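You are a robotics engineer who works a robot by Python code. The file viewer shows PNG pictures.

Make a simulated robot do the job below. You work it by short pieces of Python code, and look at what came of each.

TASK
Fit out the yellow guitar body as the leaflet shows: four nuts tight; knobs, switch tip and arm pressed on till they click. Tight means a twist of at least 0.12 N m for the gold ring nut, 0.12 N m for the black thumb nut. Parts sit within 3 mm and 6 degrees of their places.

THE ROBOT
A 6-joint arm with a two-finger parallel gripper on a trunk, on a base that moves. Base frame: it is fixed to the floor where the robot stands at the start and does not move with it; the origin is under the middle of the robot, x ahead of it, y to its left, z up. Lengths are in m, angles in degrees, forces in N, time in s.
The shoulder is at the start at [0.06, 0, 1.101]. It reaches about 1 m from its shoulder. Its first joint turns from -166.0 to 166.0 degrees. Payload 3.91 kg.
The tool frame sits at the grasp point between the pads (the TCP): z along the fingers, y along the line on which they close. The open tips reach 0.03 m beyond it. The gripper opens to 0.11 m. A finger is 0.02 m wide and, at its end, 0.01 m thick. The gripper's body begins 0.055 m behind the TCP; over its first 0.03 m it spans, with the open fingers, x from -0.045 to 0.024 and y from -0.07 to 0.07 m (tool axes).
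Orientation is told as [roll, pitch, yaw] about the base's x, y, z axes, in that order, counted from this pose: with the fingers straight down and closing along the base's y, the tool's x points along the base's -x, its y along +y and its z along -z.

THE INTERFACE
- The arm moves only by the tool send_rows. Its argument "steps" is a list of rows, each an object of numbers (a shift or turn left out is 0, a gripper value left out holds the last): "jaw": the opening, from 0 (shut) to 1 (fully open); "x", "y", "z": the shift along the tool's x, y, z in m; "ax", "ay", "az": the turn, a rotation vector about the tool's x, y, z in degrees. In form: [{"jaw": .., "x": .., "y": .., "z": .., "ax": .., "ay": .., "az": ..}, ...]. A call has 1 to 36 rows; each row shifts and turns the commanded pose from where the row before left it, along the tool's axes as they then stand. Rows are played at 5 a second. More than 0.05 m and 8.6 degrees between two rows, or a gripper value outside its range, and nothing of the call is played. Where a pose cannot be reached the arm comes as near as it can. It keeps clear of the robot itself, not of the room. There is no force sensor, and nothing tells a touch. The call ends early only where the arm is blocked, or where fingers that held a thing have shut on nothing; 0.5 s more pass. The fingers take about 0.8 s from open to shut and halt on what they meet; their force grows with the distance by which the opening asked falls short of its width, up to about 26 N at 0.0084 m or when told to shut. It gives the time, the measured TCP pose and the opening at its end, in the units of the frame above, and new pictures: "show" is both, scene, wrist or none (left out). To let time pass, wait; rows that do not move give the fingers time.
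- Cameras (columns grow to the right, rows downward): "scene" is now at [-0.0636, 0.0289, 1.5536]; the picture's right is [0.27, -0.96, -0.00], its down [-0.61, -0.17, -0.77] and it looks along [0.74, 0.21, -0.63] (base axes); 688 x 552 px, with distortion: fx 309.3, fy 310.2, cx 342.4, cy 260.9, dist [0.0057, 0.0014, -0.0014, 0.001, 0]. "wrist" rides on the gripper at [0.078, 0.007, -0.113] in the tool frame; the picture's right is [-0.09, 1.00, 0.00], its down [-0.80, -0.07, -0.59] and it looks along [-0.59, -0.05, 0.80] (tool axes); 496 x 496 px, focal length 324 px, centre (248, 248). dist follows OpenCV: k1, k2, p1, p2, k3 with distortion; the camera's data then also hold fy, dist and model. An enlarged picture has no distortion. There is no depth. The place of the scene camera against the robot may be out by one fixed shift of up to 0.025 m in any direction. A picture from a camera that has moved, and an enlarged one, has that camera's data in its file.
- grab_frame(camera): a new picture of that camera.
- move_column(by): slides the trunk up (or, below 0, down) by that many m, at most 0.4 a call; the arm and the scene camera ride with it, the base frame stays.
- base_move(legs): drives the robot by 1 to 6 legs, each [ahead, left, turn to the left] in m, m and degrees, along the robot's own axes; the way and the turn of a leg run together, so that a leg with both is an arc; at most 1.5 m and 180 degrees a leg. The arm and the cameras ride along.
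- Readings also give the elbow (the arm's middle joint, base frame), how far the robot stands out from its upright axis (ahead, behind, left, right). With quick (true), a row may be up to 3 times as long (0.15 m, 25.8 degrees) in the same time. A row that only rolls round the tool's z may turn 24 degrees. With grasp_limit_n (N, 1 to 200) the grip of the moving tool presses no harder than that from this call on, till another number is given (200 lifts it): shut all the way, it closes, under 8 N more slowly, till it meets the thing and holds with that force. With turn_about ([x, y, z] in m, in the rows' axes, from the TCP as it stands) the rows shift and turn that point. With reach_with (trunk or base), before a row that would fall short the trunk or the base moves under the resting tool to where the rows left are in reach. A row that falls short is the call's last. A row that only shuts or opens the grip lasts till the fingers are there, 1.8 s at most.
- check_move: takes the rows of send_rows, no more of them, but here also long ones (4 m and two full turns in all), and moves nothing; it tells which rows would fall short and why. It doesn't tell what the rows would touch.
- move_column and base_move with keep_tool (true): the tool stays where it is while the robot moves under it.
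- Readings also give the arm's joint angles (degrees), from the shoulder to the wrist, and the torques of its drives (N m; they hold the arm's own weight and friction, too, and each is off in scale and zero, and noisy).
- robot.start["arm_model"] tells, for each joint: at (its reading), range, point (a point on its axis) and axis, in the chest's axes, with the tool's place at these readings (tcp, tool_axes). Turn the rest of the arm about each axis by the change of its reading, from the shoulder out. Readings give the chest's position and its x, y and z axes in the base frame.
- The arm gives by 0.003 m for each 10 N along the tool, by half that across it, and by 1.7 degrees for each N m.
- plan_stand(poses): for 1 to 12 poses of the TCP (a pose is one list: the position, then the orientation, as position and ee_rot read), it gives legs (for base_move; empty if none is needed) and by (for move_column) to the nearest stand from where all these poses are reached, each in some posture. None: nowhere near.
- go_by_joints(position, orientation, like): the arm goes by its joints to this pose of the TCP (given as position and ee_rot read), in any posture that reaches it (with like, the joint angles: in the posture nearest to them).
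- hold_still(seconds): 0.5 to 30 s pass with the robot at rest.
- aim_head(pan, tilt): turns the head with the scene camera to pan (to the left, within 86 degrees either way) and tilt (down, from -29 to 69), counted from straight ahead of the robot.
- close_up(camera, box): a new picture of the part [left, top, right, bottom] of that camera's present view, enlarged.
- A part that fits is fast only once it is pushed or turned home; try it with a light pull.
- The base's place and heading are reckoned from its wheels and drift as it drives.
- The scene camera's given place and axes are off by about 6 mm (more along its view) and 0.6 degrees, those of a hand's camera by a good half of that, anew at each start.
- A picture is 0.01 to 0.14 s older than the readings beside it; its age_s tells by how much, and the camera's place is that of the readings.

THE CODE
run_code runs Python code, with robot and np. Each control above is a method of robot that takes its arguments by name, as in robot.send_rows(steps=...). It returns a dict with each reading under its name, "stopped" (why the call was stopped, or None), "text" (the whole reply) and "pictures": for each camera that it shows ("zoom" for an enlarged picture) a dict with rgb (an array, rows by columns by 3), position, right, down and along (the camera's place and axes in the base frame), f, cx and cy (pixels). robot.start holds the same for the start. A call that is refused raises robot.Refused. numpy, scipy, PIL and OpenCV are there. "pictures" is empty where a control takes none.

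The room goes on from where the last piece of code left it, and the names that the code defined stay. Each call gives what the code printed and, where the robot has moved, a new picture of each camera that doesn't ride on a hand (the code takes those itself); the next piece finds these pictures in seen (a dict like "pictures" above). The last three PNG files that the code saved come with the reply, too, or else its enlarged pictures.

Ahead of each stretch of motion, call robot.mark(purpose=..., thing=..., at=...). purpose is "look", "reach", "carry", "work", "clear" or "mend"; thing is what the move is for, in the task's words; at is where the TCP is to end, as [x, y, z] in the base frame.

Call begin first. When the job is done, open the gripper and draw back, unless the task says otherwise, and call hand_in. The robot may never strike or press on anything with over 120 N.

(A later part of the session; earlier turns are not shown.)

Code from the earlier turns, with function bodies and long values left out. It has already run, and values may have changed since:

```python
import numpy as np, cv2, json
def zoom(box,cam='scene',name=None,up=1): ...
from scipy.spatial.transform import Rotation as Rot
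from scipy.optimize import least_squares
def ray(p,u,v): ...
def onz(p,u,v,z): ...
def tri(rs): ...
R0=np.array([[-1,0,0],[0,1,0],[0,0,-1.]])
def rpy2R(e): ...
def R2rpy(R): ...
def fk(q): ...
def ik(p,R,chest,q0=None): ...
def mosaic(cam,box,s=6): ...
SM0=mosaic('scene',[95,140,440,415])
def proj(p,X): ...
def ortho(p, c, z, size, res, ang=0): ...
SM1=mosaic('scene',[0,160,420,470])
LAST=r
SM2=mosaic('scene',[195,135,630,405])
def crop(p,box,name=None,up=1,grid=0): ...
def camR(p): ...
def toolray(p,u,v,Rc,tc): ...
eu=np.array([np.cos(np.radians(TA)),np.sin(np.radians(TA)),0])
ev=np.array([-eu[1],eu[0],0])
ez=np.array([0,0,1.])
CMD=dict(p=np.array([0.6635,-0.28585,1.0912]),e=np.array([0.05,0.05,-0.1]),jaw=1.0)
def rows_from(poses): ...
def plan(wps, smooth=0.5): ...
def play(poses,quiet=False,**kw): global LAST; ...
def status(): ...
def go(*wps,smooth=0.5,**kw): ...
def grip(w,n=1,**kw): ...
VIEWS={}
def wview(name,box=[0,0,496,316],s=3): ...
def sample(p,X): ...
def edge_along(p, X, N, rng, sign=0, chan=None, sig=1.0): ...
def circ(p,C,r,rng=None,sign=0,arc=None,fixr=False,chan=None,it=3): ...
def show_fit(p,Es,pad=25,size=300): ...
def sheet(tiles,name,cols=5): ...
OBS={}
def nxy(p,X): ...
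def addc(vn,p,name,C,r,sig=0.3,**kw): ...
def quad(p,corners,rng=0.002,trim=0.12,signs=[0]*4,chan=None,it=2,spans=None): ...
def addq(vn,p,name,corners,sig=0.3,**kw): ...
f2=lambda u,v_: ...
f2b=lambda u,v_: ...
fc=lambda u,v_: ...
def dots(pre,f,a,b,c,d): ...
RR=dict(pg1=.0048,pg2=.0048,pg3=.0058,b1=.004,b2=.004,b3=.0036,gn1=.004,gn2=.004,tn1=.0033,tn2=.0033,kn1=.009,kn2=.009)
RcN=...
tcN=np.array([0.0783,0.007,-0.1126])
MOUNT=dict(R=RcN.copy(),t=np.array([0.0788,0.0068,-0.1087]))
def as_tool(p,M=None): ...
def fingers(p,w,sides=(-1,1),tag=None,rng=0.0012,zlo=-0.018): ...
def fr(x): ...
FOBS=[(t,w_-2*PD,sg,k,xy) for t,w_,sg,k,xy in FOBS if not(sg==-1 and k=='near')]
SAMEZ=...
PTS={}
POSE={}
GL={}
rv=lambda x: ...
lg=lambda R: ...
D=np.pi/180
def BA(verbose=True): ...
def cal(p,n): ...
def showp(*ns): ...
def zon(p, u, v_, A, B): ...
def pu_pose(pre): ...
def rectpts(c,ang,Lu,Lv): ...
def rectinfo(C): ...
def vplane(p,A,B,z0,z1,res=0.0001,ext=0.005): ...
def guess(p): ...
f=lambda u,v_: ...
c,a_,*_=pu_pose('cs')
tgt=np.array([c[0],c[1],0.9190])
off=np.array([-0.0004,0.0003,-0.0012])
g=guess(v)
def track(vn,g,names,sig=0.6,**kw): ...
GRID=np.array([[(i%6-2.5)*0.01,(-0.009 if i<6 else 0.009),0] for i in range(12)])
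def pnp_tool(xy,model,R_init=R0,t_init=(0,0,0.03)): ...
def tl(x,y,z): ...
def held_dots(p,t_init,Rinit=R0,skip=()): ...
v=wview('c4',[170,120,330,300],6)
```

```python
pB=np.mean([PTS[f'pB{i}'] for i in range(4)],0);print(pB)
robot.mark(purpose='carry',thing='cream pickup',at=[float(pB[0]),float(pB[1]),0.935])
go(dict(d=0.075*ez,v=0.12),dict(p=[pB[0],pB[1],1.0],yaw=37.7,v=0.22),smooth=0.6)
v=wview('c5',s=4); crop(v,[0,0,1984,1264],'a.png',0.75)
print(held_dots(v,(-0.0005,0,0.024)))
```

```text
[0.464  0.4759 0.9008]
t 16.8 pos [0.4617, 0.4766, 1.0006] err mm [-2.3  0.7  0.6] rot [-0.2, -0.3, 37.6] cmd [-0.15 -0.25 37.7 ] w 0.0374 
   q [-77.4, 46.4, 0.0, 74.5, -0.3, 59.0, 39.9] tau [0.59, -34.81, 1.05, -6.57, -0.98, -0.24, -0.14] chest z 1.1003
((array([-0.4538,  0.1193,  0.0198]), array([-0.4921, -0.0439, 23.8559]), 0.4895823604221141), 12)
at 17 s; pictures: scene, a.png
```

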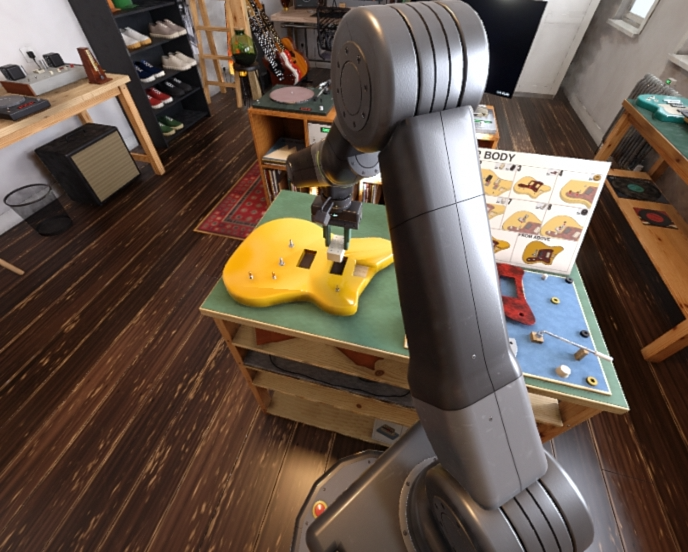

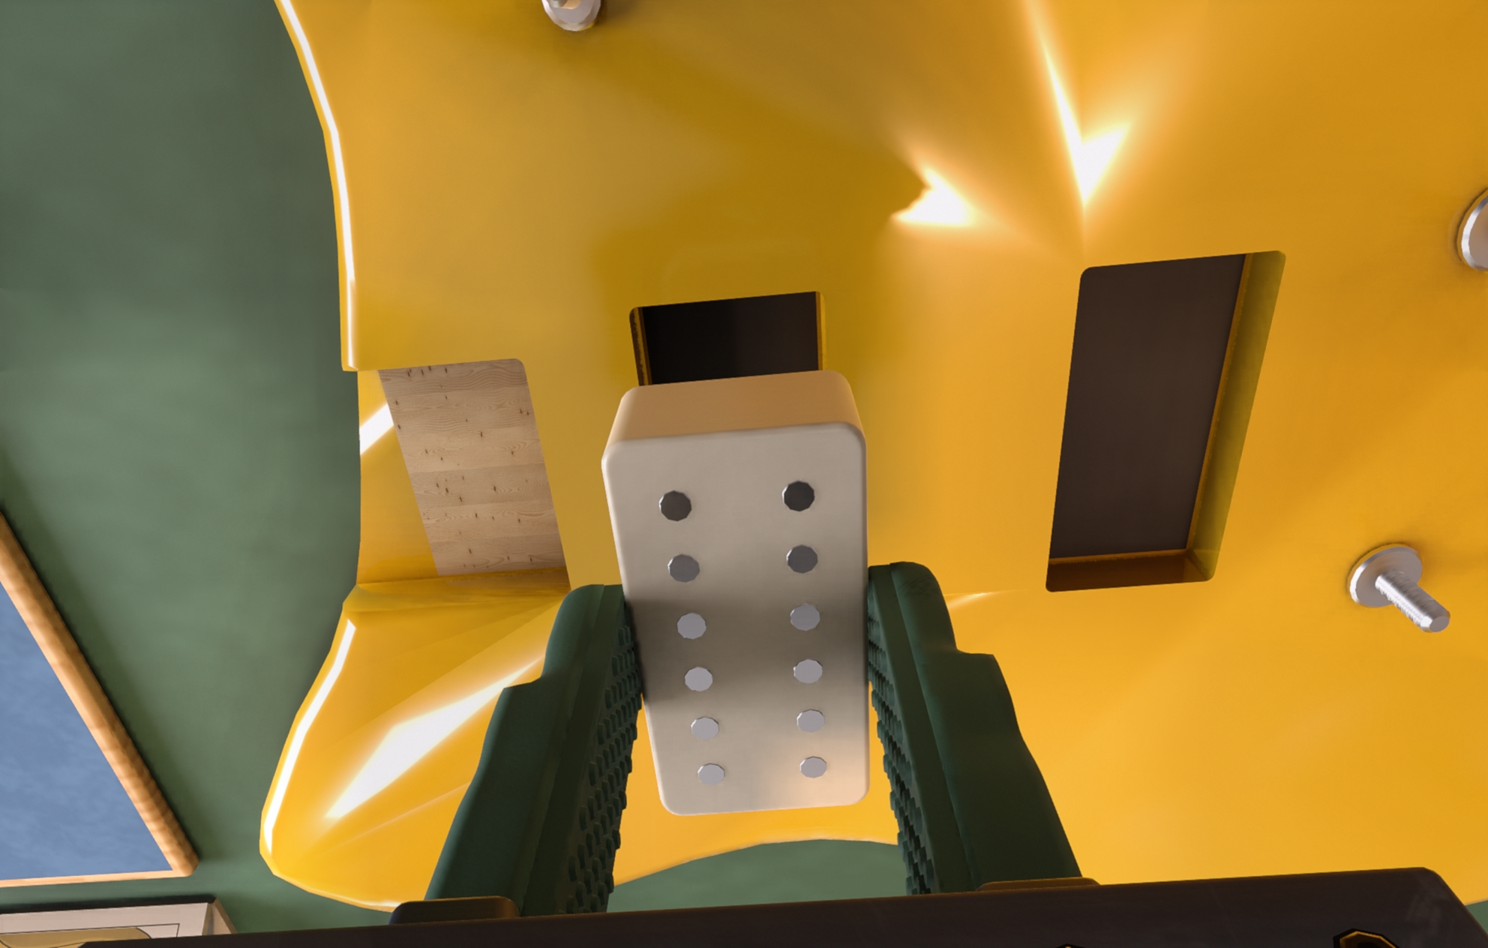

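```python
DIST=[]
for pre in('bk','cr','cs'): DIST+=[(pre+'0',pre+'5',0.05,5e-5),(pre+'6',pre+'11',0.05,5e-5)]
SAMEXY=[]
def BA(verbose=True,last=3):
    vs=[n for n in VIEWS if any(k[0]==n for k in OBS)];cnt={}
    for a,b in OBS:cnt[b]=cnt.get(b,0)+1
    inz={n for g,s in SAMEZ for n in g}|{n for g,s in SAMEXY for n in g}
    ps=sorted(n for n in cnt if cnt[n]>=2 or n in inz);ix={n:i for i,n in enumerate(ps)}; ob=[(k,o) for k,o in OBS.items() if k[1] in ix]
    Rg=np.array([camR(VIEWS[n]) for n in vs]);tg=np.array([VIEWS[n]['position'] for n in vs])
    for i,n in enumerate(vs): POSE.setdefault(n,(Rg[i],tg[i]))
    for n in ps:
        if n not in PTS:
            rs=[]
            for (a,b),(xy,s) in ob:
                if b==n: d=POSE[a][0]@np.r_[xy,1]; rs.append((POSE[a][1],d/np.linalg.norm(d)))
            PTS[n]=np.mean([o+d*(0.9-o[2])/d[2] for o,d in rs],0)
    vi=np.array([vs.index(k[0]) for k,o in ob]);pi=np.array([ix[k[1]] for k,o in ob]);XY=np.array([o[0] for k,o in ob]);SG=np.array([o[1] for k,o in ob])
    tags=sorted({f[0] for f in FOBS});NG=20+len(tags)
    sc=np.array([VIEWS[n]['cam']=='scene' for n in vs]);wr=~sc;old=np.array([bool(VIEWS[n].get('old')) for n in vs])
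    TCP=np.array([VIEWS[n]['tcp'] for n in vs if VIEWS[n]['cam']=='wrist']);ROT=np.array([rpy2R(VIEWS[n]['rot']) for n in vs if VIEWS[n]['cam']=='wrist'])
    Tr=lambda M:np.swapaxes(M,1,2);mv=lambda M,v:np.einsum('nij,nj->ni',M,v)
    GZ=[([ix[n] for n in g if n in ix],s) for g,s in SAMEZ];GX=[([ix[n] for n in g if n in ix],s) for g,s in SAMEXY];DD=[(ix[a],ix[b],d,s) for a,b,d,s in DIST if a in ix and b in ix]
    fo=np.array([[tags.index(t),w_,sg,{'tip':0,'near':1,'far':-1}[k],*q,len(xy)] for t,w_,sg,k,xy in FOBS for q in xy])
    x0=np.r_[lg(RcN.T@MOUNT['R']),MOUNT['t'],GL['x'],np.zeros(len(tags)),np.concatenate([np.r_[lg(Rg[i].T@POSE[n][0]),POSE[n][1]] for i,n in enumerate(vs)]),np.concatenate([PTS[n] for n in ps])]
    def F(x):
        Rm=RcN@rv(x[:3]);tm=x[3:6];sh=x[6:9];sr=x[9:12];st=x[12:15];od=x[15:18];pd,hw=x[18:20];dw=x[20:NG]
        V=x[NG:NG+6*len(vs)].reshape(-1,6);P=x[NG+6*len(vs):].reshape(-1,3)
        R=Rg@rv(V[:,:3]);T=V[:,3:]
        c=np.einsum('nji,nj->ni',R[vi],P[pi]-T[vi]);e=((c[:,:2]/c[:,2:]-XY)/SG[:,None]).ravel()
        o=[e/(1+e**2/9)**0.25,x[:3]/(0.35*D),(tm-tcN)/0.004,sh/0.012,sr/(0.6*D),st/np.array([.005,.005,.009]),od/np.array([.004,.004,0.3*D]),[(pd-.0006)/.0004,(hw-.0098)/.001],dw/0.00025]
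        Ro=rv(np.outer(old,[0,0,od[2]]));to=np.outer(old,np.r_[od[:2],0])
        o+=[(mv(Ro,tg+sh+Rg@st)+to-T)[sc]/0.0008,lg(Tr(Ro@Rg@rv(sr))@R)[sc]/(0.08*D)]
        Rt=(R@Rm.T)[wr];pt=T[wr]-Rt@tm
        o+=[(mv(Ro[wr],TCP)+to[wr]-pt)/0.0007,lg(Tr(Ro[wr]@ROT)@Rt)/(0.07*D),((mv(Ro,tg)+to)[wr]-pt-Rt@tcN)/0.0007,lg(Tr(Ro@Rg)[wr]@Rt@RcN)/(0.07*D)]
        o+=[(P[g,2]-P[g,2].mean())/s for g,s in GZ if g]+[(P[g,:2]-P[g,:2].mean(0))/s for g,s in GX if g]+[[(np.linalg.norm(P[a]-P[b])-d)/s for a,b,d,s in DD]]
        y=fo[:,2]*((fo[:,1]+dw[fo[:,0].astype(int)])/2+pd);tip=fo[:,3]==0
        n_=np.cross(np.c_[fo[:,3]*hw,y,0.03*tip]-tm,np.c_[tip,0*y,~tip]);n_/=np.linalg.norm(n_,axis=1)[:,None]
        e=((np.c_[fo[:,4:6],np.ones(len(y))]@Rm.T)*n_).sum(1)*0.15/0.00012
        o.append(e/(1+e**2/4)**0.25/np.sqrt(fo[:,6]/2))
        return np.concatenate([np.ravel(a) for a in o])
    res=least_squares(F,x0,x_scale=1e-3,max_nfev=25,ftol=1e-6);x=res.x
    sd=np.sqrt(np.diag(np.linalg.pinv(res.jac.T@res.jac)))
    MOUNT.update(R=RcN@rv(x[:3]),t=x[3:6]);GL['x']=x[6:20]
    V=x[NG:NG+6*len(vs)].reshape(-1,6);P=x[NG+6*len(vs):].reshape(-1,3);GL['sd']=dict(zip(ps,sd[NG+6*len(vs):].reshape(-1,3)))
    for i,n in enumerate(vs):POSE[n]=(Rg[i]@rv(V[i,:3]),V[i,3:])
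    for n,q in zip(ps,P):PTS[n]=q
    e=res.fun[:2*len(ob)].reshape(-1,2)
    if verbose:
        print('chi2',round(2*res.cost,1),'dof',len(res.fun)-len(x));print('mount rot deg',x[:3]/D,'+-',sd[:3]/D,'t',x[3:6]*1000,'+-',sd[3:6]*1000,'pd,hw',x[18:20]*1000)
        print('outliers',[(k,np.round(q,1).tolist()) for (k,o),q in zip(ob,e) if np.abs(q).max()>2.0])
        for n in [n for n in vs if VIEWS[n]['cam']=='wrist' and not VIEWS[n].get('old')][-last:]:
            p=VIEWS[n];Rt,pt=toolpose(n);print(' ',n,'true-read',np.round((pt-p['tcp'])*1000,2),'true-cmd',np.round((pt-p['cmd']['p'])*1000,2),'rot',np.round(R2rpy(Rt),2),p['rot'])
def toolpose(n):
    Rt=POSE[n][0]@MOUNT['R'].T;return Rt,POSE[n][1]-Rt@MOUNT['t']
def sview(name,box,s=6):
    p=mosaic('scene',box,s);VIEWS[name]=p;POSE[name]=POSE['S2'];return cal(p,name)
v=VIEWS['c5'];g=guess(v);f=lambda u,v_:onz(g,u/0.75,v_/0.75,0.901)
E1,Cn=addq('c5',g,'pA',[f(1288,249),f(1081,268),f(1045,592),f(1213,581)],sig=0.6,rng=0.0008);print(rectinfo(Cn))
CB=Cn-0.09*ev; Cn2,E2=quad(g,CB,rng=0.001,spans=[None,(0.04,0.17),None,(0.83,0.96)],it=1)
for i in(0,1):OBS[('c5',f'pB{i}')]=(nxy(g,Cn2[i]),0.7/g['f'])
s3=sview('S3',[265,215,380,307]);Es=[]
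E,_=addq('S3',s3,'pA',[PTS[f'pA{i}'] for i in range(4)],sig=0.4,rng=0.0015);Es.append(E);print((_-[PTS[f'pA{i}'] for i in range(4)])*1000)
Rt=rpy2R(v['rot']);Ed=[]
for i in range(12):
    X=v['tcp']+Rt@(R0@GRID[i]+[-0.0005,0,0.0239]);addc('c5',g,f'h{i}',X,.0023,sig=0.4);E,C2,r2,e=addc('S3',s3,f'h{i}',X,.0024,rng=0.002,sig=0.25);Ed.append(E);PTS[f'h{i}']=X
    if e>0.4 or abs(r2-.0024)>2e-4:OBS.pop(('S3',f'h{i}'));print('drop',i)
sheet(show_fit(g,[E1,E2[:80]],size=400)+show_fit(s3,[Es[0],np.vstack(Ed)],size=400),'a.png',4)
BA()
```

```text
(array([408.18, 546.45, 901.  ]), 37.72, 37.62, 71.78, 39.65)
[[ 1.4904 -1.0946  0.0001]
 [ 1.4236 -1.3388  0.0002]
 [ 1.6048 -1.2108  0.    ]
 [ 1.6648 -1.0404 -0.0002]]
drop 1
drop 3
drop 10
chi2 126.4 dof 457
mount rot deg [-0.0093  0.1833 -0.2856] +- [0.089  0.0847 0.0531] t [  79.727     5.5676 -110.6037] +- [0.534  0.2507 0.8853] pd,hw [0.6717 9.769 ]
outliers []
  c2 true-read [-0.42  0.69 -0.04] true-cmd [-1.92 -0.31  7.16] rot [ 0.28 -0.03 35.12] [ 0.3  0.  35.1]
  c3 true-read [ 0.16 -1.45  1.21] true-cmd [-1.66  0.14  0.31] rot [-0.01  0.05 32.78] [ 0.   0.1 32.8]
  c5 true-read [ 0.5  -0.43  0.09] true-cmd [-1.79  0.26  0.69] rot [-0.2  -0.21 37.63] [-0.2 -0.3 37.6]
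at 17 s; pictures: a.png
```

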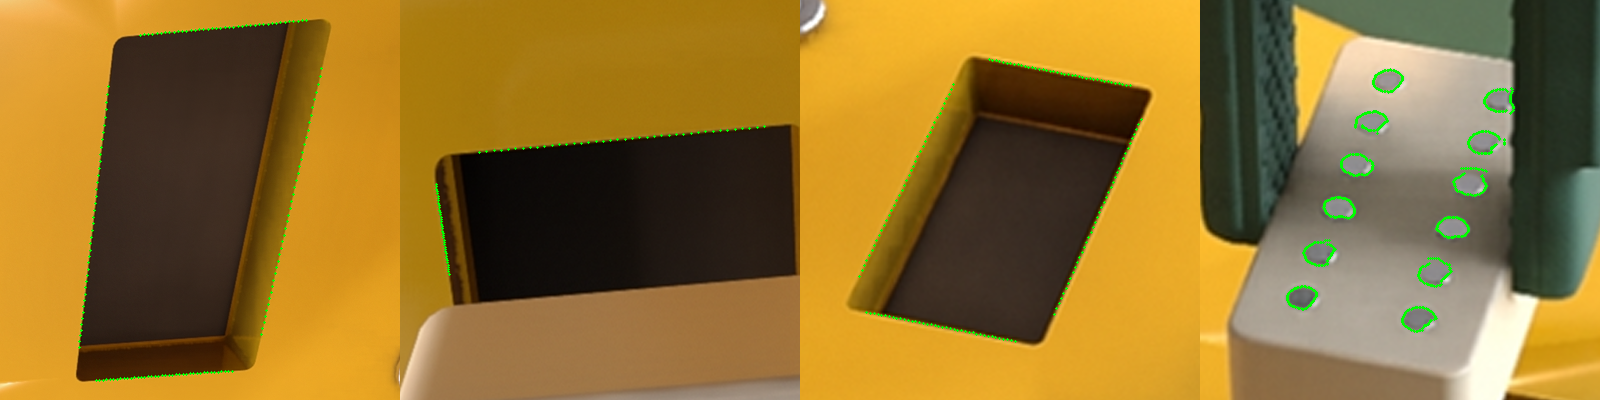

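```python
DIST+=[('h0','h5',0.05,4e-5),('h6','h11',0.05,4e-5),('h0','h6',0.018,3e-5),('h5','h11',0.018,3e-5)]
BA()
for n in('pA','pB'):print(n,rectinfo(np.array([PTS[n+str(i)] for i in range(4)])))
Rt,pt=toolpose('c5');(rr,tt,e),_=held_dots(VIEWS['c5'],(-0.0005,0,0.024));Rp=Rt@R0@rv(rr*D)
bot=pt+Rt@tt/1000+Rp@[0,0,-0.0263];print('bottom',bot*1000,'rpy',Rot.from_matrix(Rp).as_euler('xyz',degrees=True),tt)
```

```text
chi2 131.6 dof 461
mount rot deg [-0.02    0.1812 -0.2943] +- [0.088  0.0847 0.0525] t [  79.738     5.5761 -110.5766] +- [0.5331 0.2504 0.8848] pd,hw [0.6683 9.7704]
outliers []
  c2 true-read [-0.41  0.68 -0.05] true-cmd [-1.91 -0.32  7.15] rot [ 0.28 -0.03 35.12] [ 0.3  0.  35.1]
  c3 true-read [ 0.17 -1.47  1.2 ] true-cmd [-1.66  0.13  0.3 ] rot [-0.01  0.05 32.78] [ 0.   0.1 32.8]
  c5 true-read [ 0.5  -0.38  0.13] true-cmd [-1.79  0.3   0.73] rot [-0.21 -0.21 37.64] [-0.2 -0.3 37.6]
pA (array([408.34, 545.26, 902.34]), 37.75, 37.74, 71.34, 39.41)
pB (array([463.46, 474.03, 902.34]), 37.83, 37.86, 71.34, 39.18)
bottom [462.9418 476.2482 950.6053] rpy [-0.6178 -0.1024 37.7205] [-0.4712 -0.059  23.8248]
at 17 s; pictures: none, as the robot has not moved
```

```python
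go(dict(d=[0.0006,-0.0026,-0.044],e=[0.35,-0.15,37.75],v=0.07),smooth=0.4)
v=wview('c6',[170,60,496,300],4); crop(v,[0,0,1304,960],'a.png',0.8)
g=guess(v)
E1,Cn=addq('c6',g,'pA',[PTS[f'pA{i}'] for i in range(4)],sig=0.6,rng=0.002);print(rectinfo(Cn))
sheet(show_fit(g,[E1],size=500),'b.png')
z=zoom([285,225,380,301],name='c.png')
BA(last=2)
def pu_report(vn,t0):
    Rt,pt=toolpose(vn);(rr,tt,e),_=held_dots(VIEWS[vn],t0);Rp=Rt@R0@rv(rr*D)
    bot=pt+Rt@tt/1000+Rp@[0,0,-0.0263];print('bottom',bot*1000,'rpy',Rot.from_matrix(Rp).as_euler('xyz',degrees=True),tt,e)
    for n in('pA','pB'):print(n,rectinfo(np.array([PTS[n+str(i)] for i in range(4)])))
    return bot
pu_report('c6',(-0.0005,0,0.024))
```

```text
t 18.4 pos [0.4602, 0.473, 0.9558] err mm [-4.4 -0.3 -0.2] rot [0.3, -0.1, 37.7] cmd [ 0.35 -0.15 37.75] w 0.0374 
   q [-77.2, 49.8, 0.0, 76.5, 0.2, 53.4, 39.4] tau [0.69, -34.81, 1.15, -6.43, -0.9, -0.03, -0.06] chest z 1.1003
(array([406.52, 544.58, 902.34]), 37.86, 37.72, 70.94, 39.23)
chi2 141.5 dof 475
mount rot deg [-0.0107  0.1958 -0.3109] +- [0.0865 0.082  0.0495] t [  79.7138    5.5332 -110.5781] +- [0.5318 0.2431 0.8843] pd,hw [0.6647 9.7715]
outliers []
  c5 true-read [ 0.19 -0.36 -0.06] true-cmd [-2.1   0.33  0.54] rot [-0.21 -0.2  37.65] [-0.2 -0.3 37.6]
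  c6 true-read [1.39 0.08 0.79] true-cmd [-3.   -0.24  0.59] rot [ 0.26 -0.04 37.66] [ 0.3 -0.1 37.7]
bottom [461.9147 473.337  906.5205] rpy [-0.094   0.0919 37.7933] [-0.4455 -0.0565 23.7738] 0.45662462917787083
pA (array([407.98, 545.28, 902.09]), 37.78, 37.75, 71.33, 39.43)
pB (array([463.17, 474.06, 902.09]), 37.86, 37.9, 71.36, 39.19)
at 18 s; pictures: scene, a.png, b.png, c.png
```

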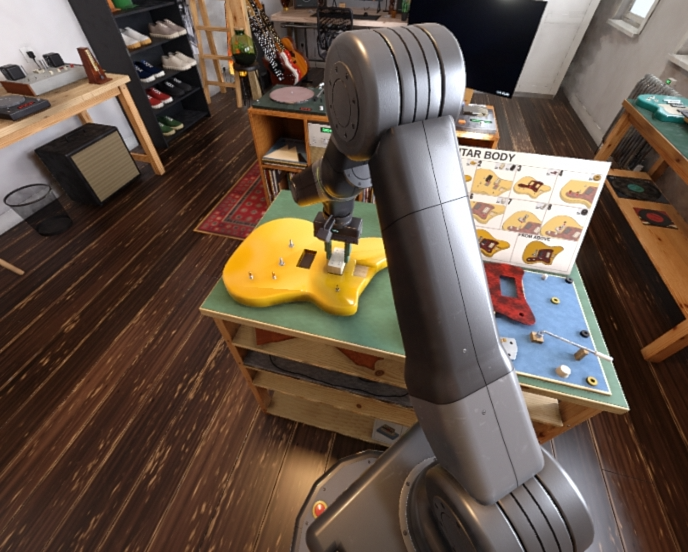

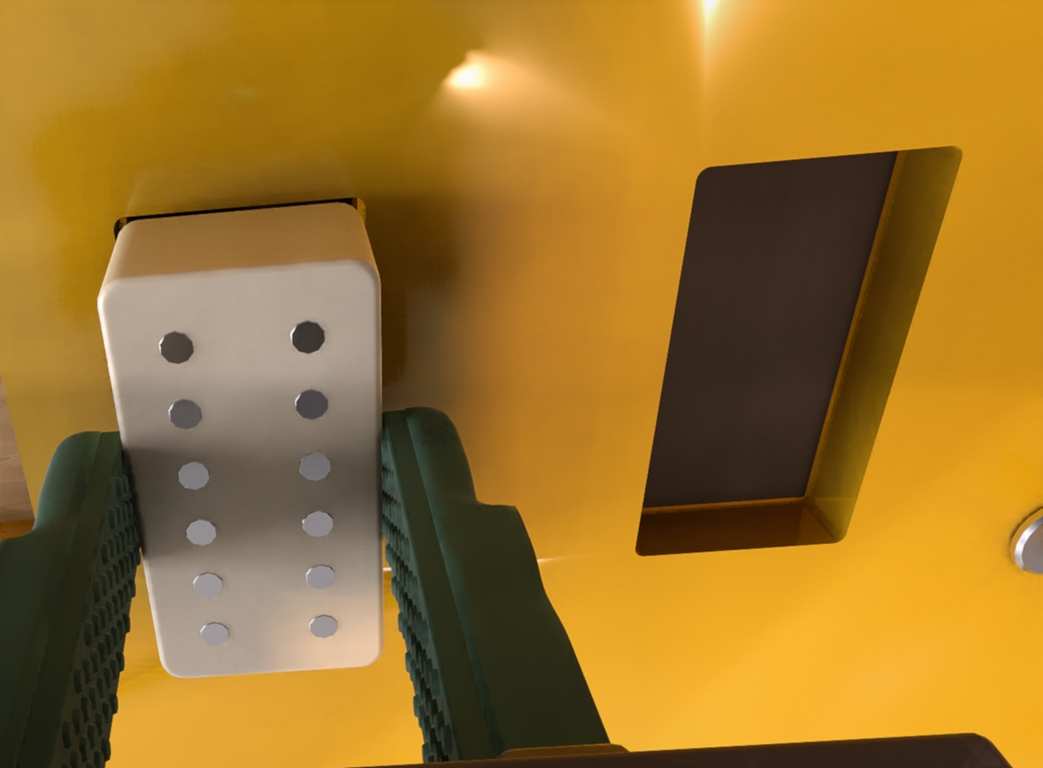

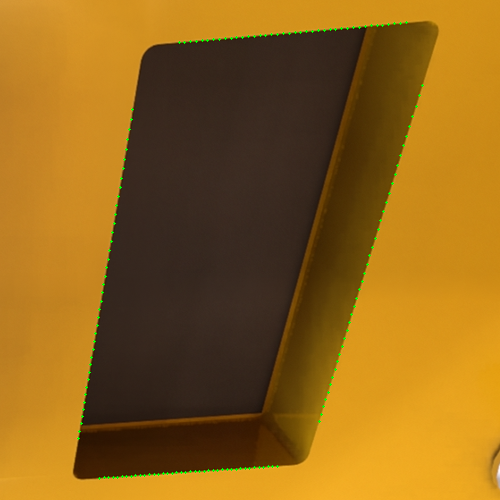

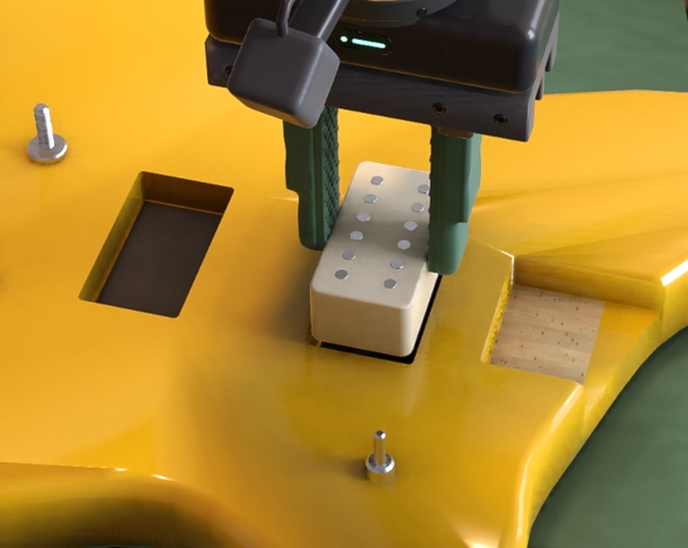

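```python
def locate(vn):
    # camera pose of one wrist view against the fixed map, with the readings as weak priors
    p=VIEWS[vn];ob=[(PTS[b],*o) for (a,b),o in OBS.items() if a==vn and b in PTS];P=np.array([o[0] for o in ob]);XY=np.array([o[1] for o in ob]);SG=np.array([o[2] for o in ob])
    Rr=Rot.from_matrix([rpy2R(p['rot']),camR(p)@RcN.T]).mean().as_matrix();pr=(p['tcp']+p['position']-Rr@tcN)/2
    def F(x):
        Rt=Rr@rv(x[:3]);c=((P-x[3:])@Rt-MOUNT['t'])@MOUNT['R'];e=((c[:,:2]/c[:,2:]-XY)/SG[:,None]).ravel()
        return np.r_[e/(1+e**2/9)**.25,x[:3]/(0.05*D),(x[3:]-pr)/0.0005]
    r=least_squares(F,np.r_[0,0,0,pr],x_scale=1e-3);Rt=Rr@rv(r.x[:3]);POSE[vn]=(Rt@MOUNT['R'],r.x[3:]+Rt@MOUNT['t'])
    print(vn,'tcp',np.round(r.x[3:]*1000,2),'true-read',np.round((r.x[3:]-pr)*1000,2),'true-cmd',np.round((r.x[3:]-p['cmd']['p'])*1000,2),'rot',np.round(R2rpy(Rt),2),'maxres',round(np.abs(r.fun).max(),1))
    return cal(p,vn)
go(dict(d=[0.00125,0.00075,-0.002],v=0.02),smooth=0.2)
v=wview('c7',[340,90,496,246],3.1);g=guess(v)
E1,Cn=addq('c7',g,'pA',[PTS[f'pA{i}'] for i in range(4)],sig=0.5,rng=0.002);locate('c7')
Rt,pt=toolpose('c7');print((pt+Rt@[-0.00045,0.0001,0.0501])*1000)
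```

```text
t 19.1 pos [0.464, 0.4741, 0.9543] err mm [-1.8  0.   0.3] rot [0.3, -0.1, 37.7] cmd [ 0.35 -0.15 37.75] w 0.0374 
   q [-77.0, 50.2, 0.0, 76.2, 0.2, 53.3, 39.2] tau [0.93, -34.13, 1.07, -6.87, -0.92, -0.21, -0.12] chest z 1.1003
c7 tcp [463.48 473.78 954.33] true-read [-0.44 -0.57 -0.34] true-cmd [-2.36 -0.29  0.33] rot [ 0.31 -0.04 37.68] maxres 1.1
[463.6389 474.3662 904.2286]
at 19 s; pictures: scene, 159_zoom.png
```

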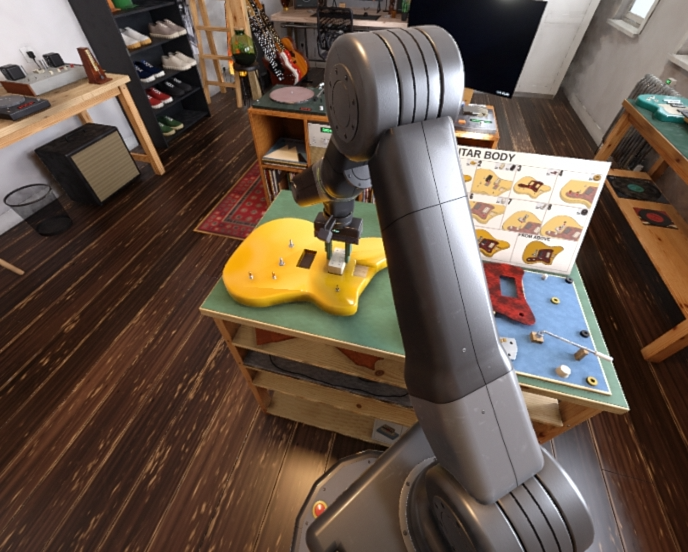

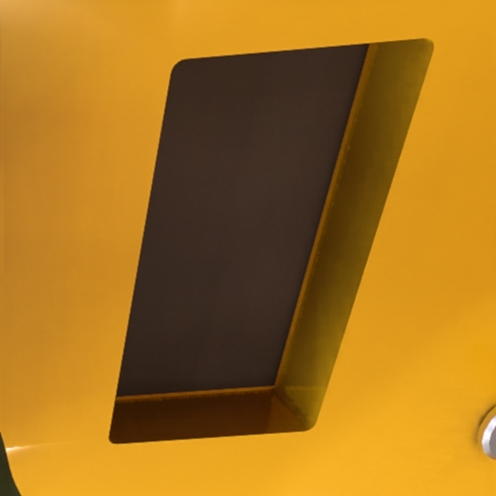

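```python
def zerr(): return (LAST['position'][2]-CMD['p'][2])*1000
go(dict(d=[-0.0003,-0.0002,-0.001],v=0.01),dict(d=[0,0,-0.006],v=0.02),smooth=0.2)
if zerr()<2.5:
    go(dict(d=[0,0,-0.0135],v=0.025),smooth=0.3)
v=wview('c8',[170,60,496,300],3); crop(v,[0,0,978,720],'a.png')
g=guess(v);z=zoom([285,225,380,301],name='c.png');print(held_dots(v,(-0.0005,0,0.024)))
```

```text
t 20.1 pos [0.4627, 0.473, 0.948] err mm [-2.8 -0.9  1. ] rot [0.3, -0.1, 37.7] cmd [ 0.35 -0.15 37.75] w 0.0374 
   q [-77.1, 50.8, 0.0, 76.5, 0.2, 52.5, 39.2] tau [1.0, -34.88, 1.95, -6.29, -0.9, -0.12, -0.04] chest z 1.1003
t 21.3 pos [0.4616, 0.4733, 0.9369] err mm [-3.9 -0.6  3.4] rot [0.3, -0.2, 37.7] cmd [ 0.35 -0.15 37.75] w 0.0374 
   q [-77.2, 51.9, 0.0, 76.6, 0.1, 51.3, 39.4] tau [-0.33, -27.31, 1.73, -4.4, -0.15, -0.19, 0.05] chest z 1.0996
((array([-0.4669,  0.0117,  0.0954]), array([-0.4717, -0.0924, 23.8494]), 0.5488402183064828), 12)
at 21 s; pictures: scene, a.png, c.png
```

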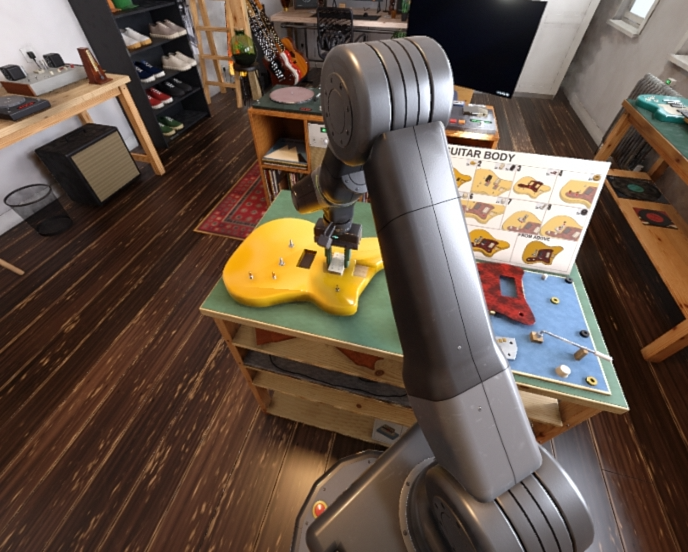

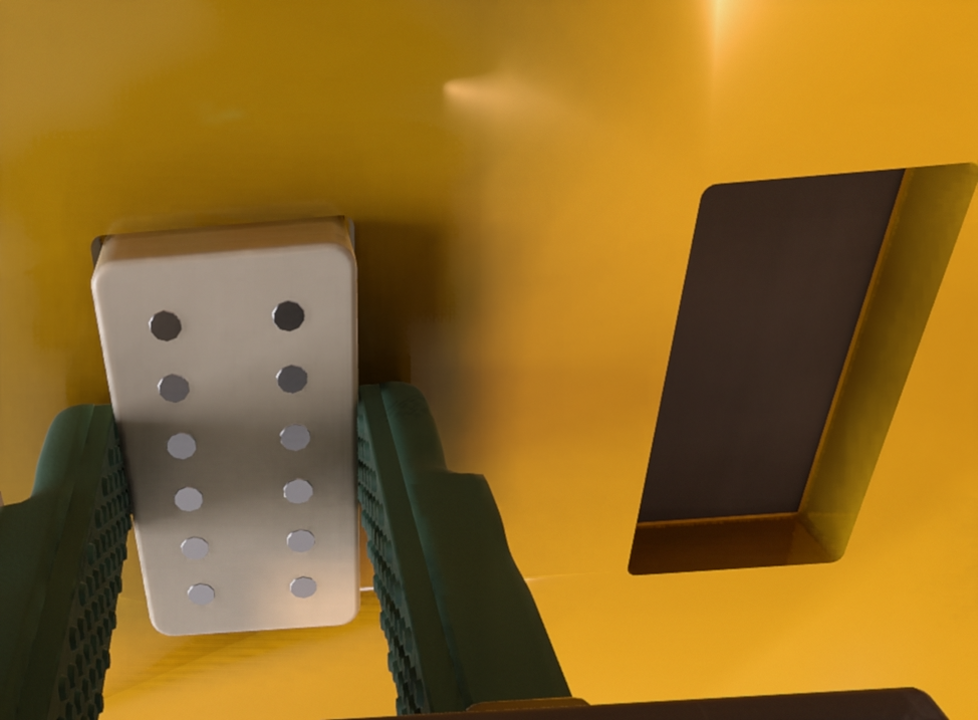

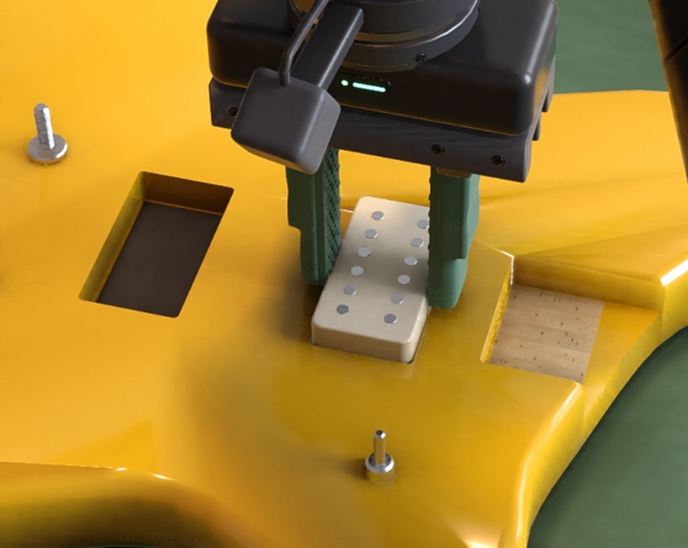

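```python
addq('c8',g,'pA',[PTS[f'pA{i}'] for i in range(4)],sig=0.5,rng=0.002);locate('c8');pu_report('c8',(-0.0005,0,0.024))
robot.mark(purpose='clear',thing='cream pickup',at=(CMD['p']+0.004*ez).tolist())
play(np.array([np.r_[CMD['p']+0.002*ez,CMD['e'],0.056/0.11]]*3),quiet=True);print(LAST['grip_width'])
c,a_,*_=pu_pose('bk');print(c,a_);off=np.array([-0.002,0,0.0004])
robot.mark(purpose='reach',thing='black pickup',at=[float(c[0]),float(c[1]),0.919])
go(dict(d=0.05*ez,v=0.12),dict(p=np.array([c[0],c[1],0.985])-off,e=[0.1,-0.15,a_]),dict(p=np.array([c[0],c[1],0.945])-off,v=0.1),smooth=0.5)
v=wview('b1',s=3); crop(v,[0,0,1488,948],'a.png',0.75);g=guess(v)
```

```text
c8 tcp [462.26 473.81 936.84] true-read [-0.15 -0.31 -0.04] true-cmd [-3.28 -0.06  3.34] rot [ 0.25 -0.14 37.64] maxres 0.6
bottom [462.7794 474.096  886.6947] rpy [-0.2193 -0.1305 37.7305] [-0.4717 -0.0924 23.8494] 0.5488402183064828
pA (array([407.98, 545.28, 902.09]), 37.78, 37.75, 71.33, 39.43)
pB (array([463.17, 474.06, 902.09]), 37.86, 37.9, 71.36, 39.19)
0.0562
[0.5066 0.2119 0.896 ] 39.264592421645176
t 24.9 pos [0.5057, 0.2133, 0.9452] err mm [-2.9  1.4  0.6] rot [0.0, 0.2, 39.3] cmd [ 0.1  -0.15 39.26] w 0.0562 
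   q [-60.0, 34.6, 0.0, 113.6, 0.1, 31.9, 20.6] tau [0.32, -21.81, 1.12, -3.72, -0.63, -0.07, 0.01] chest z 1.1
at 25 s; pictures: scene, a.png
```

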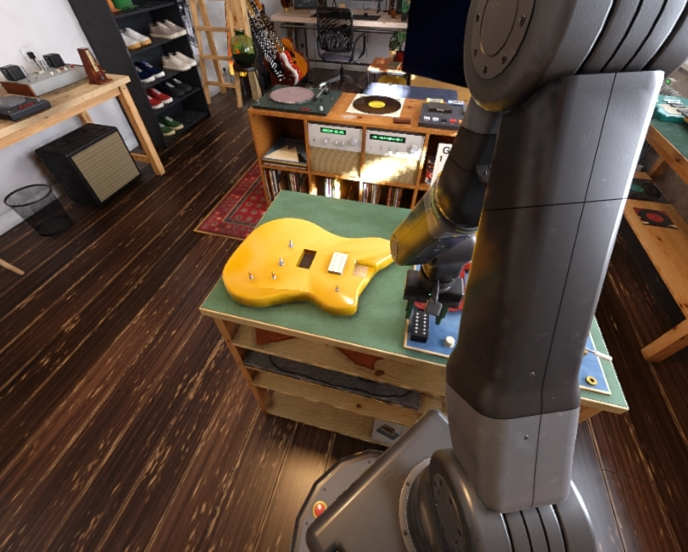

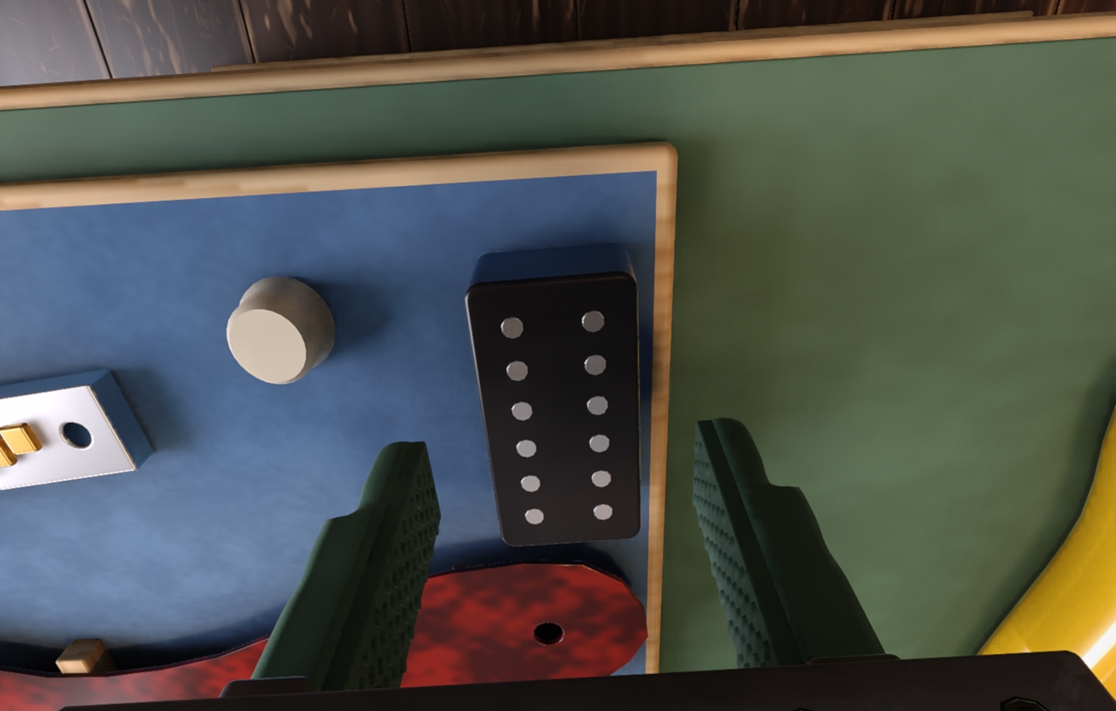

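```python
track('b1',g,[f'bk{i}' for i in range(12)],sig=0.3);track('b1',g,['pg1']);track('b1',g,['b1'],sig=0.8)
# knob top, also in the scene pictures
print(addc('b1',g,'kn1',onz(g,266/.75,346/.75,0.887),0.009,rng=0.001,sig=0.5)[1:])
S2=cal(SM2,'S2');S1=cal(SM1,'S1');S0c=cal(SM0,'S0')
X=tri([ray(g,266/.75,346/.75),ray(S2,1230+297,660+567)]);print(X);PTS['kn1']=X[0]
for n,p in(('S0',S0c),('S1',S1),('S2',S2)):print(addc(n,p,'kn1',X[0],0.009,rng=0.0007,sign=-1,sig=0.6)[1:])
BA(last=2);showp('kn1')
(rr,tt,e),n=held_dots(v,(0,0,0.049));print(rr,tt,e,n)
if n>=10 and np.abs(tt[:2]).max()<4:
    go(dict(d=tl(tt[0],tt[1],tt[2]-22.8),yaw=CMD['e'][2]+rr[2],v=0.05),smooth=0.3)
    v=wview('b2',[170,120,330,300],2.7);hd=held_dots(v,(0,0,0.023));print(hd)
    if hd[1]>=10: grip(0)
```

```text
shift mm [-1.62  0.45  0.  ] spread [0.04 0.05 0.  ]
shift mm [-1.91  0.35  0.  ] spread [0. 0. 0.]
shift mm [-1.96  1.34  0.  ] spread [0. 0. 0.]
(array([0.5311, 0.1455, 0.887 ]), 0.00893861538006345, 0.2894477438582676)
(array([0.5344, 0.1444, 0.8824]), [0.0007009993023332864, 0.000700999302333405])
(array([0.5363, 0.145 , 0.8824]), 0.00913167197819363, 0.10055748042601331)
(array([0.5355, 0.1453, 0.8824]), 0.00919015538000613, 0.22878368667651486)
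(array([0.5356, 0.145 , 0.8824]), 0.009142211200648879, 0.1838028243124122)
chi2 173.0 dof 542
mount rot deg [ 0.015   0.1215 -0.304 ] +- [0.0799 0.0672 0.0446] t [  79.6875    5.7461 -110.7024] +- [0.526  0.2029 0.881 ] pd,hw [0.6942 9.7834]
outliers []
  c8 true-read [ 0.67  0.68 -0.  ] true-cmd [-3.27  0.11  3.4 ] rot [ 0.25 -0.13 37.64] [ 0.3 -0.2 37.7]
  b1 true-read [ 1.09 -0.48  0.74] true-cmd [-1.81  0.96  1.34] rot [ 0.01  0.14 39.27] [ 0.   0.2 39.3]
kn1 [533.62 144.65 885.11] +- [0.55 0.38 1.03] dia [('b1', 18.17), ('S0', 18.19), ('S1', 18.31), ('S2', 18.21)]
[ 0.0071 -0.295  -0.0558] [ 0.8116 -0.339  49.663 ] 0.12507656366804523 12
t 26.2 pos [0.5055, 0.2104, 0.9171] err mm [-2.7 -0.7 -0.6] rot [0.0, 0.1, 39.2] cmd [ 0.1  -0.15 39.21] w 0.0562 
   q [-59.9, 38.7, 0.0, 114.4, 0.2, 26.9, 20.5] tau [0.67, -22.4, 1.61, -2.86, -0.43, -0.12, 0.02] chest z 1.1
((array([-0.0285, -0.2968, -0.0278]), array([-0.9444,  0.9553, 22.4178]), 0.301017166767573), 12)
t 27.5 pos [0.5056, 0.2118, 0.9183] err mm [-2.6  0.7  0.6] rot [0.0, -0.1, 39.4] cmd [ 0.1  -0.15 39.21] w 0.0378 
   q [-60.0, 38.7, 0.0, 114.5, -0.1, 26.6, 20.8] tau [0.5, -23.26, 1.09, -2.81, -0.51, -0.27, -0.08] chest z 1.1
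at 28 s; pictures: scene, 181_zoom.png
```

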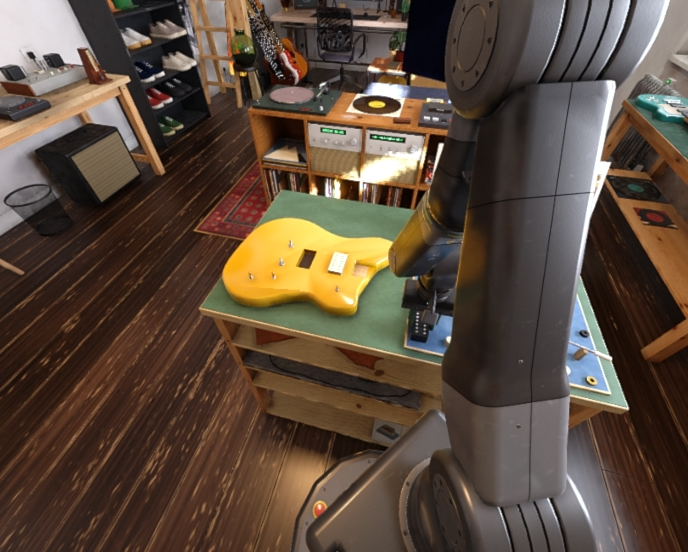

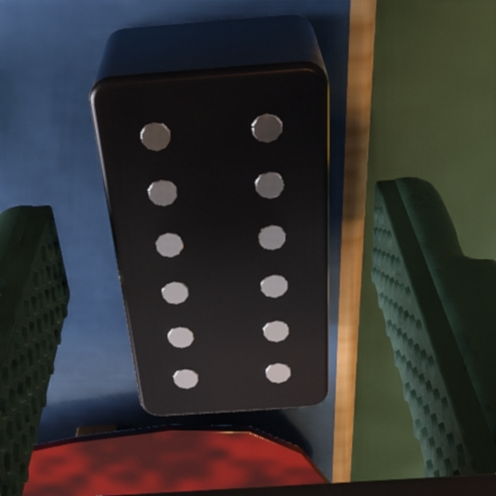

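```python
s4=sview('S4',[235,222,380,314])
addq('S4',s4,'pA',[PTS[f'pA{i}'] for i in range(4)],sig=0.4,rng=0.002)
Rz=lambda a:rv([0,0,a*D])
for i in range(12): PTS[f'C{i}']=np.array([0.4628,0.4741,0.913])+Rz(37.75)@GRID[i]
SAMEZ.append(([f'C{i}' for i in range(12)],5e-5));DIST+=[('C0','C5',0.05,4e-5),('C6','C11',0.05,4e-5),('C0','C6',0.018,3e-5),('C5','C11',0.018,3e-5)]
track('S4',s4,[f'C{i}' for i in range(12)],sig=0.4,rng=0.002)
pA=np.mean([PTS[f'pA{i}'] for i in range(4)],0);off=np.array([-0.0025,0,0.0005])
robot.mark(purpose='carry',thing='black pickup',at=[float(pA[0]),float(pA[1]),0.936])
go(dict(d=0.07*ez,v=0.12),dict(p=np.array([pA[0],pA[1],0.995])-off+tl(0.5,0,0),e=[0.15,-0.1,37.8],v=0.22),smooth=0.6)
v=wview('b3',s=4); crop(v,[0,0,1984,1264],'a.png',0.75);g=guess(v)
print(held_dots(v,(-0.0005,0,0.0225)))
```

```text
shift mm [ 1.03 -0.67  0.  ] spread [0.03 0.08 0.  ]
t 30.7 pos [0.4064, 0.5444, 0.9921] err mm [-3.7 -0.8 -2.4] rot [0.1, 0.0, 37.6] cmd [ 0.15 -0.1  37.8 ] w 0.0378 
   q [-83.7, 52.4, 0.0, 63.9, 0.1, 63.5, 46.0] tau [0.47, -37.87, 0.74, -7.15, -0.97, -0.22, -0.12] chest z 1.1004
((array([ 0.1853, -0.3525, -0.0471]), array([-0.8287, -0.1067, 21.8366]), 0.2574404073154261), 12)
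at 31 s; pictures: scene, a.png
```

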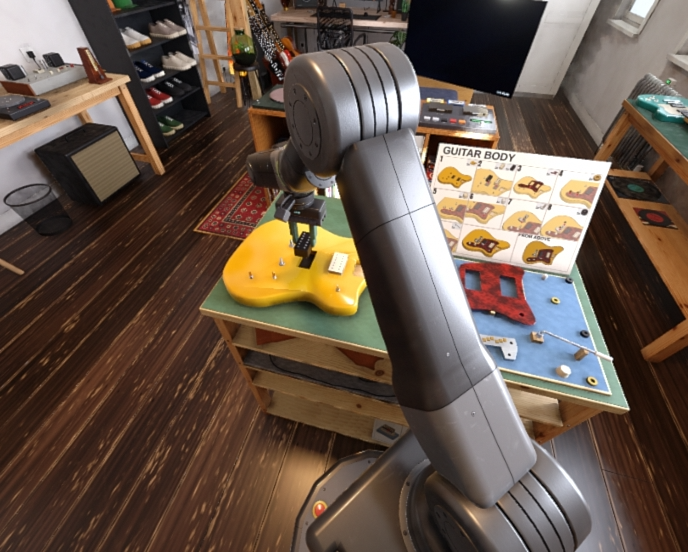

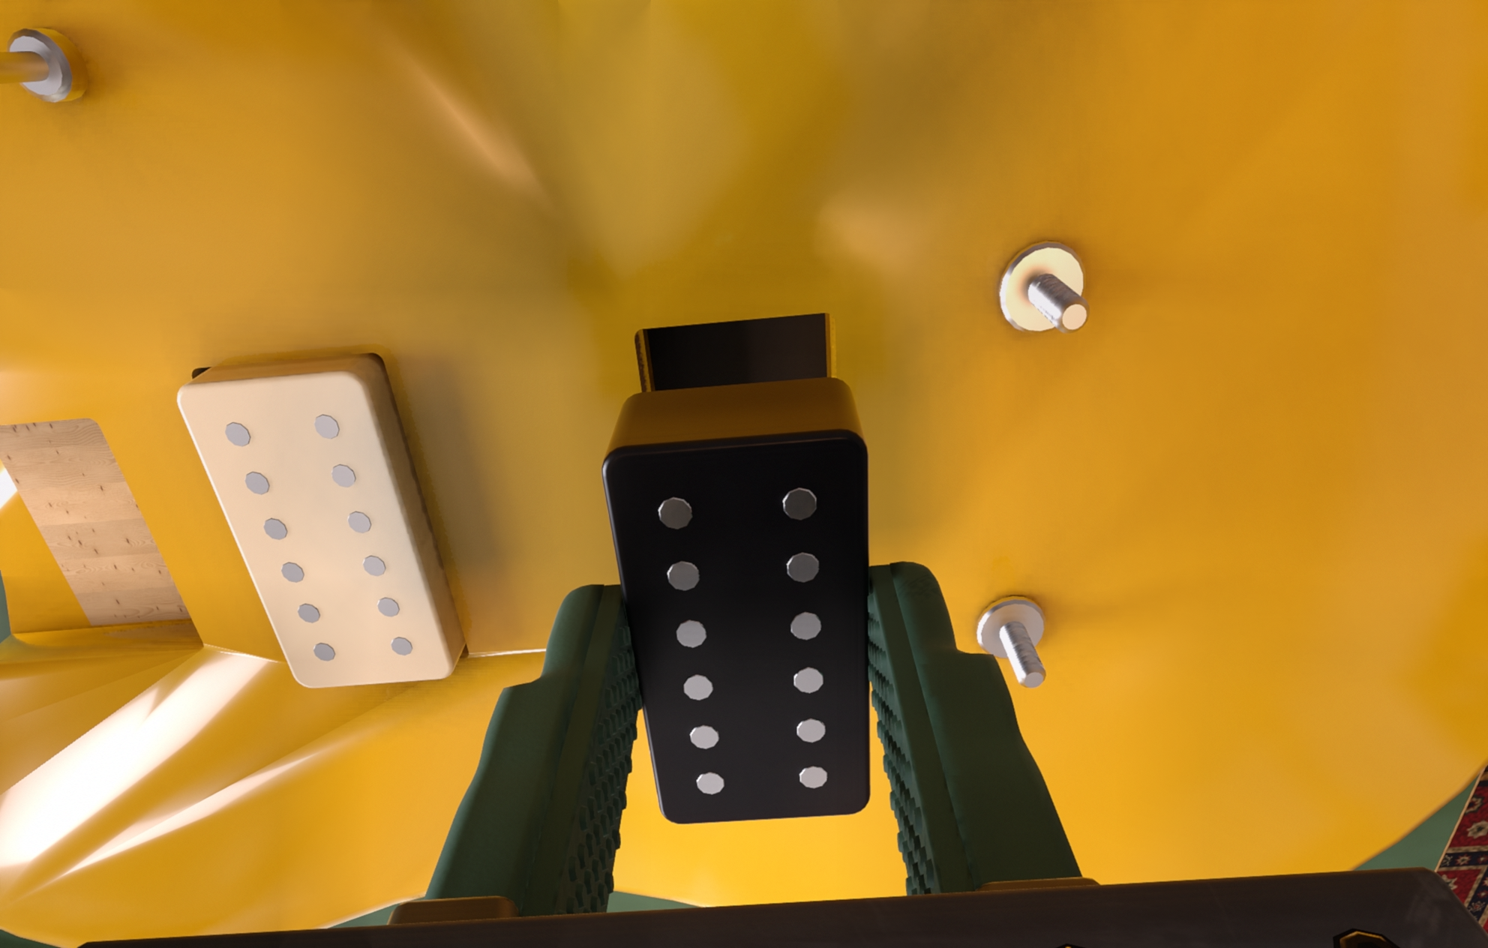

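```python
track('b3',g,[f'C{i}' for i in range(12)],sig=0.4,rng=0.002)
f=lambda u,v_,z=0.902:onz(g,u/0.75,v_/0.75,z)
C0_=np.array([f(836,312),f(633,331),f(633,331)+.0713*eu,f(836,312)+.0713*eu])
Cn2,E2=quad(g,C0_,rng=0.0006,spans=[None,(0.04,0.15),None,(0.85,0.96)],it=1)
for i in(0,1):OBS[('b3',f'pA{i}')]=(nxy(g,Cn2[i]),0.8/g['f'])
print(np.linalg.norm(Cn2[0]-Cn2[1]))
T=show_fit(g,[np.vstack([E2[:80],E2[120:]])])
g5=cal(VIEWS['c5'],'c5')
X=tri([ray(g,1033/.75,677/.75),ray(g5,1439/.75,622/.75)]);print(X);zs=X[0][2]
RR.update(sT1=.0019,sT2=.0019,sF1=.008,sF2=.008)
blue=lambda I:I[...,2]
for vn,p,n,uv,z_ in[('b3',g,'sT1',(1074,317),zs),('b3',g,'sT2',(1033,677),zs),('c5',g5,'sT2',(1439,622),zs),('b3',g,'sF1',(1041,286),.9035),('b3',g,'sF2',(1010,627),.9035),('c5',g5,'sF2',(1385,576),.9035)]:
    C_=onz(p,uv[0]/.75,uv[1]/.75,z_);E,C2,r2,e=addc(vn,p,n,C_,RR[n],rng=0.0005 if n[1]=='T' else 0.001,sig=0.8 if n[1]=='T' else 1.5);print(vn,n,C2,r2,e);PTS[n]=C2;T+=show_fit(p,[E])
sheet(T,'a.png',4);BA(last=1);showp('sT1','sT2','sF1','sF2');print(pu_pose('C'));bot=pu_report('b3',(-0.0008,0,0.022))
```

```text
shift mm [-0.47 -0.21  0.  ] spread [0.03 0.02 0.  ]
0.03946838077182076
(array([0.4007, 0.6135, 0.9266]), [0.0003208669266603624, 0.00032086692666049123])
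b3 sT1 [0.3426 0.5689 0.9266] 0.0020220960250958127 0.08012579618447946
b3 sT2 [0.4009 0.6138 0.9266] 0.0020296149748382734 0.10822244522813829
c5 sT2 [0.4011 0.6143 0.9266] 0.001997621677325375 0.1344487729141052
b3 sF1 [0.3429 0.5691 0.9035] 0.007733481006822641 0.647015006063194
b3 sF2 [0.4013 0.6144 0.9035] 0.007865215102025291 0.5406339008111523
c5 sF2 [0.4012 0.6154 0.9035] 0.007922258795365232 0.5372787190092837
chi2 176.8 dof 590
mount rot deg [-0.001   0.1283 -0.3169] +- [0.0744 0.0641 0.0426] t [  79.7163    5.7303 -110.6763] +- [0.5221 0.1944 0.8797] pd,hw [0.6933 9.7856]
outliers []
  b3 true-read [0.07 0.19 0.31] true-cmd [-3.63 -0.57 -2.09] rot [ 0.13  0.   37.63] [ 0.1  0.  37.6]
Traceback (most recent call last):
  File "code35", line 15, in <module>
    sheet(T,'a.png',4);BA(last=1);showp('sT1','sT2','sF1','sF2');print(pu_pose('C'));bot=pu_report('b3',(-0.0008,0,0.022))
                                  ~~~~~^^^^^^^^^^^^^^^^^^^^^^^^^
  File "code19", line 65, in showp
    for n in ns: print(n,np.round(PTS[n]*1000,2),'+-',np.round(GL['sd'][n]*1000,2),'dia',[(a,round(2000*r*np.linalg.norm(PTS[n]-POSE[a][1]),2)) for (a,b),r in RAD.items() if b==n and a in POSE])
                                                               ~~~~~~~~^^^
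KeyError: 'sT1'
at 31 s; pictures: a.png
```

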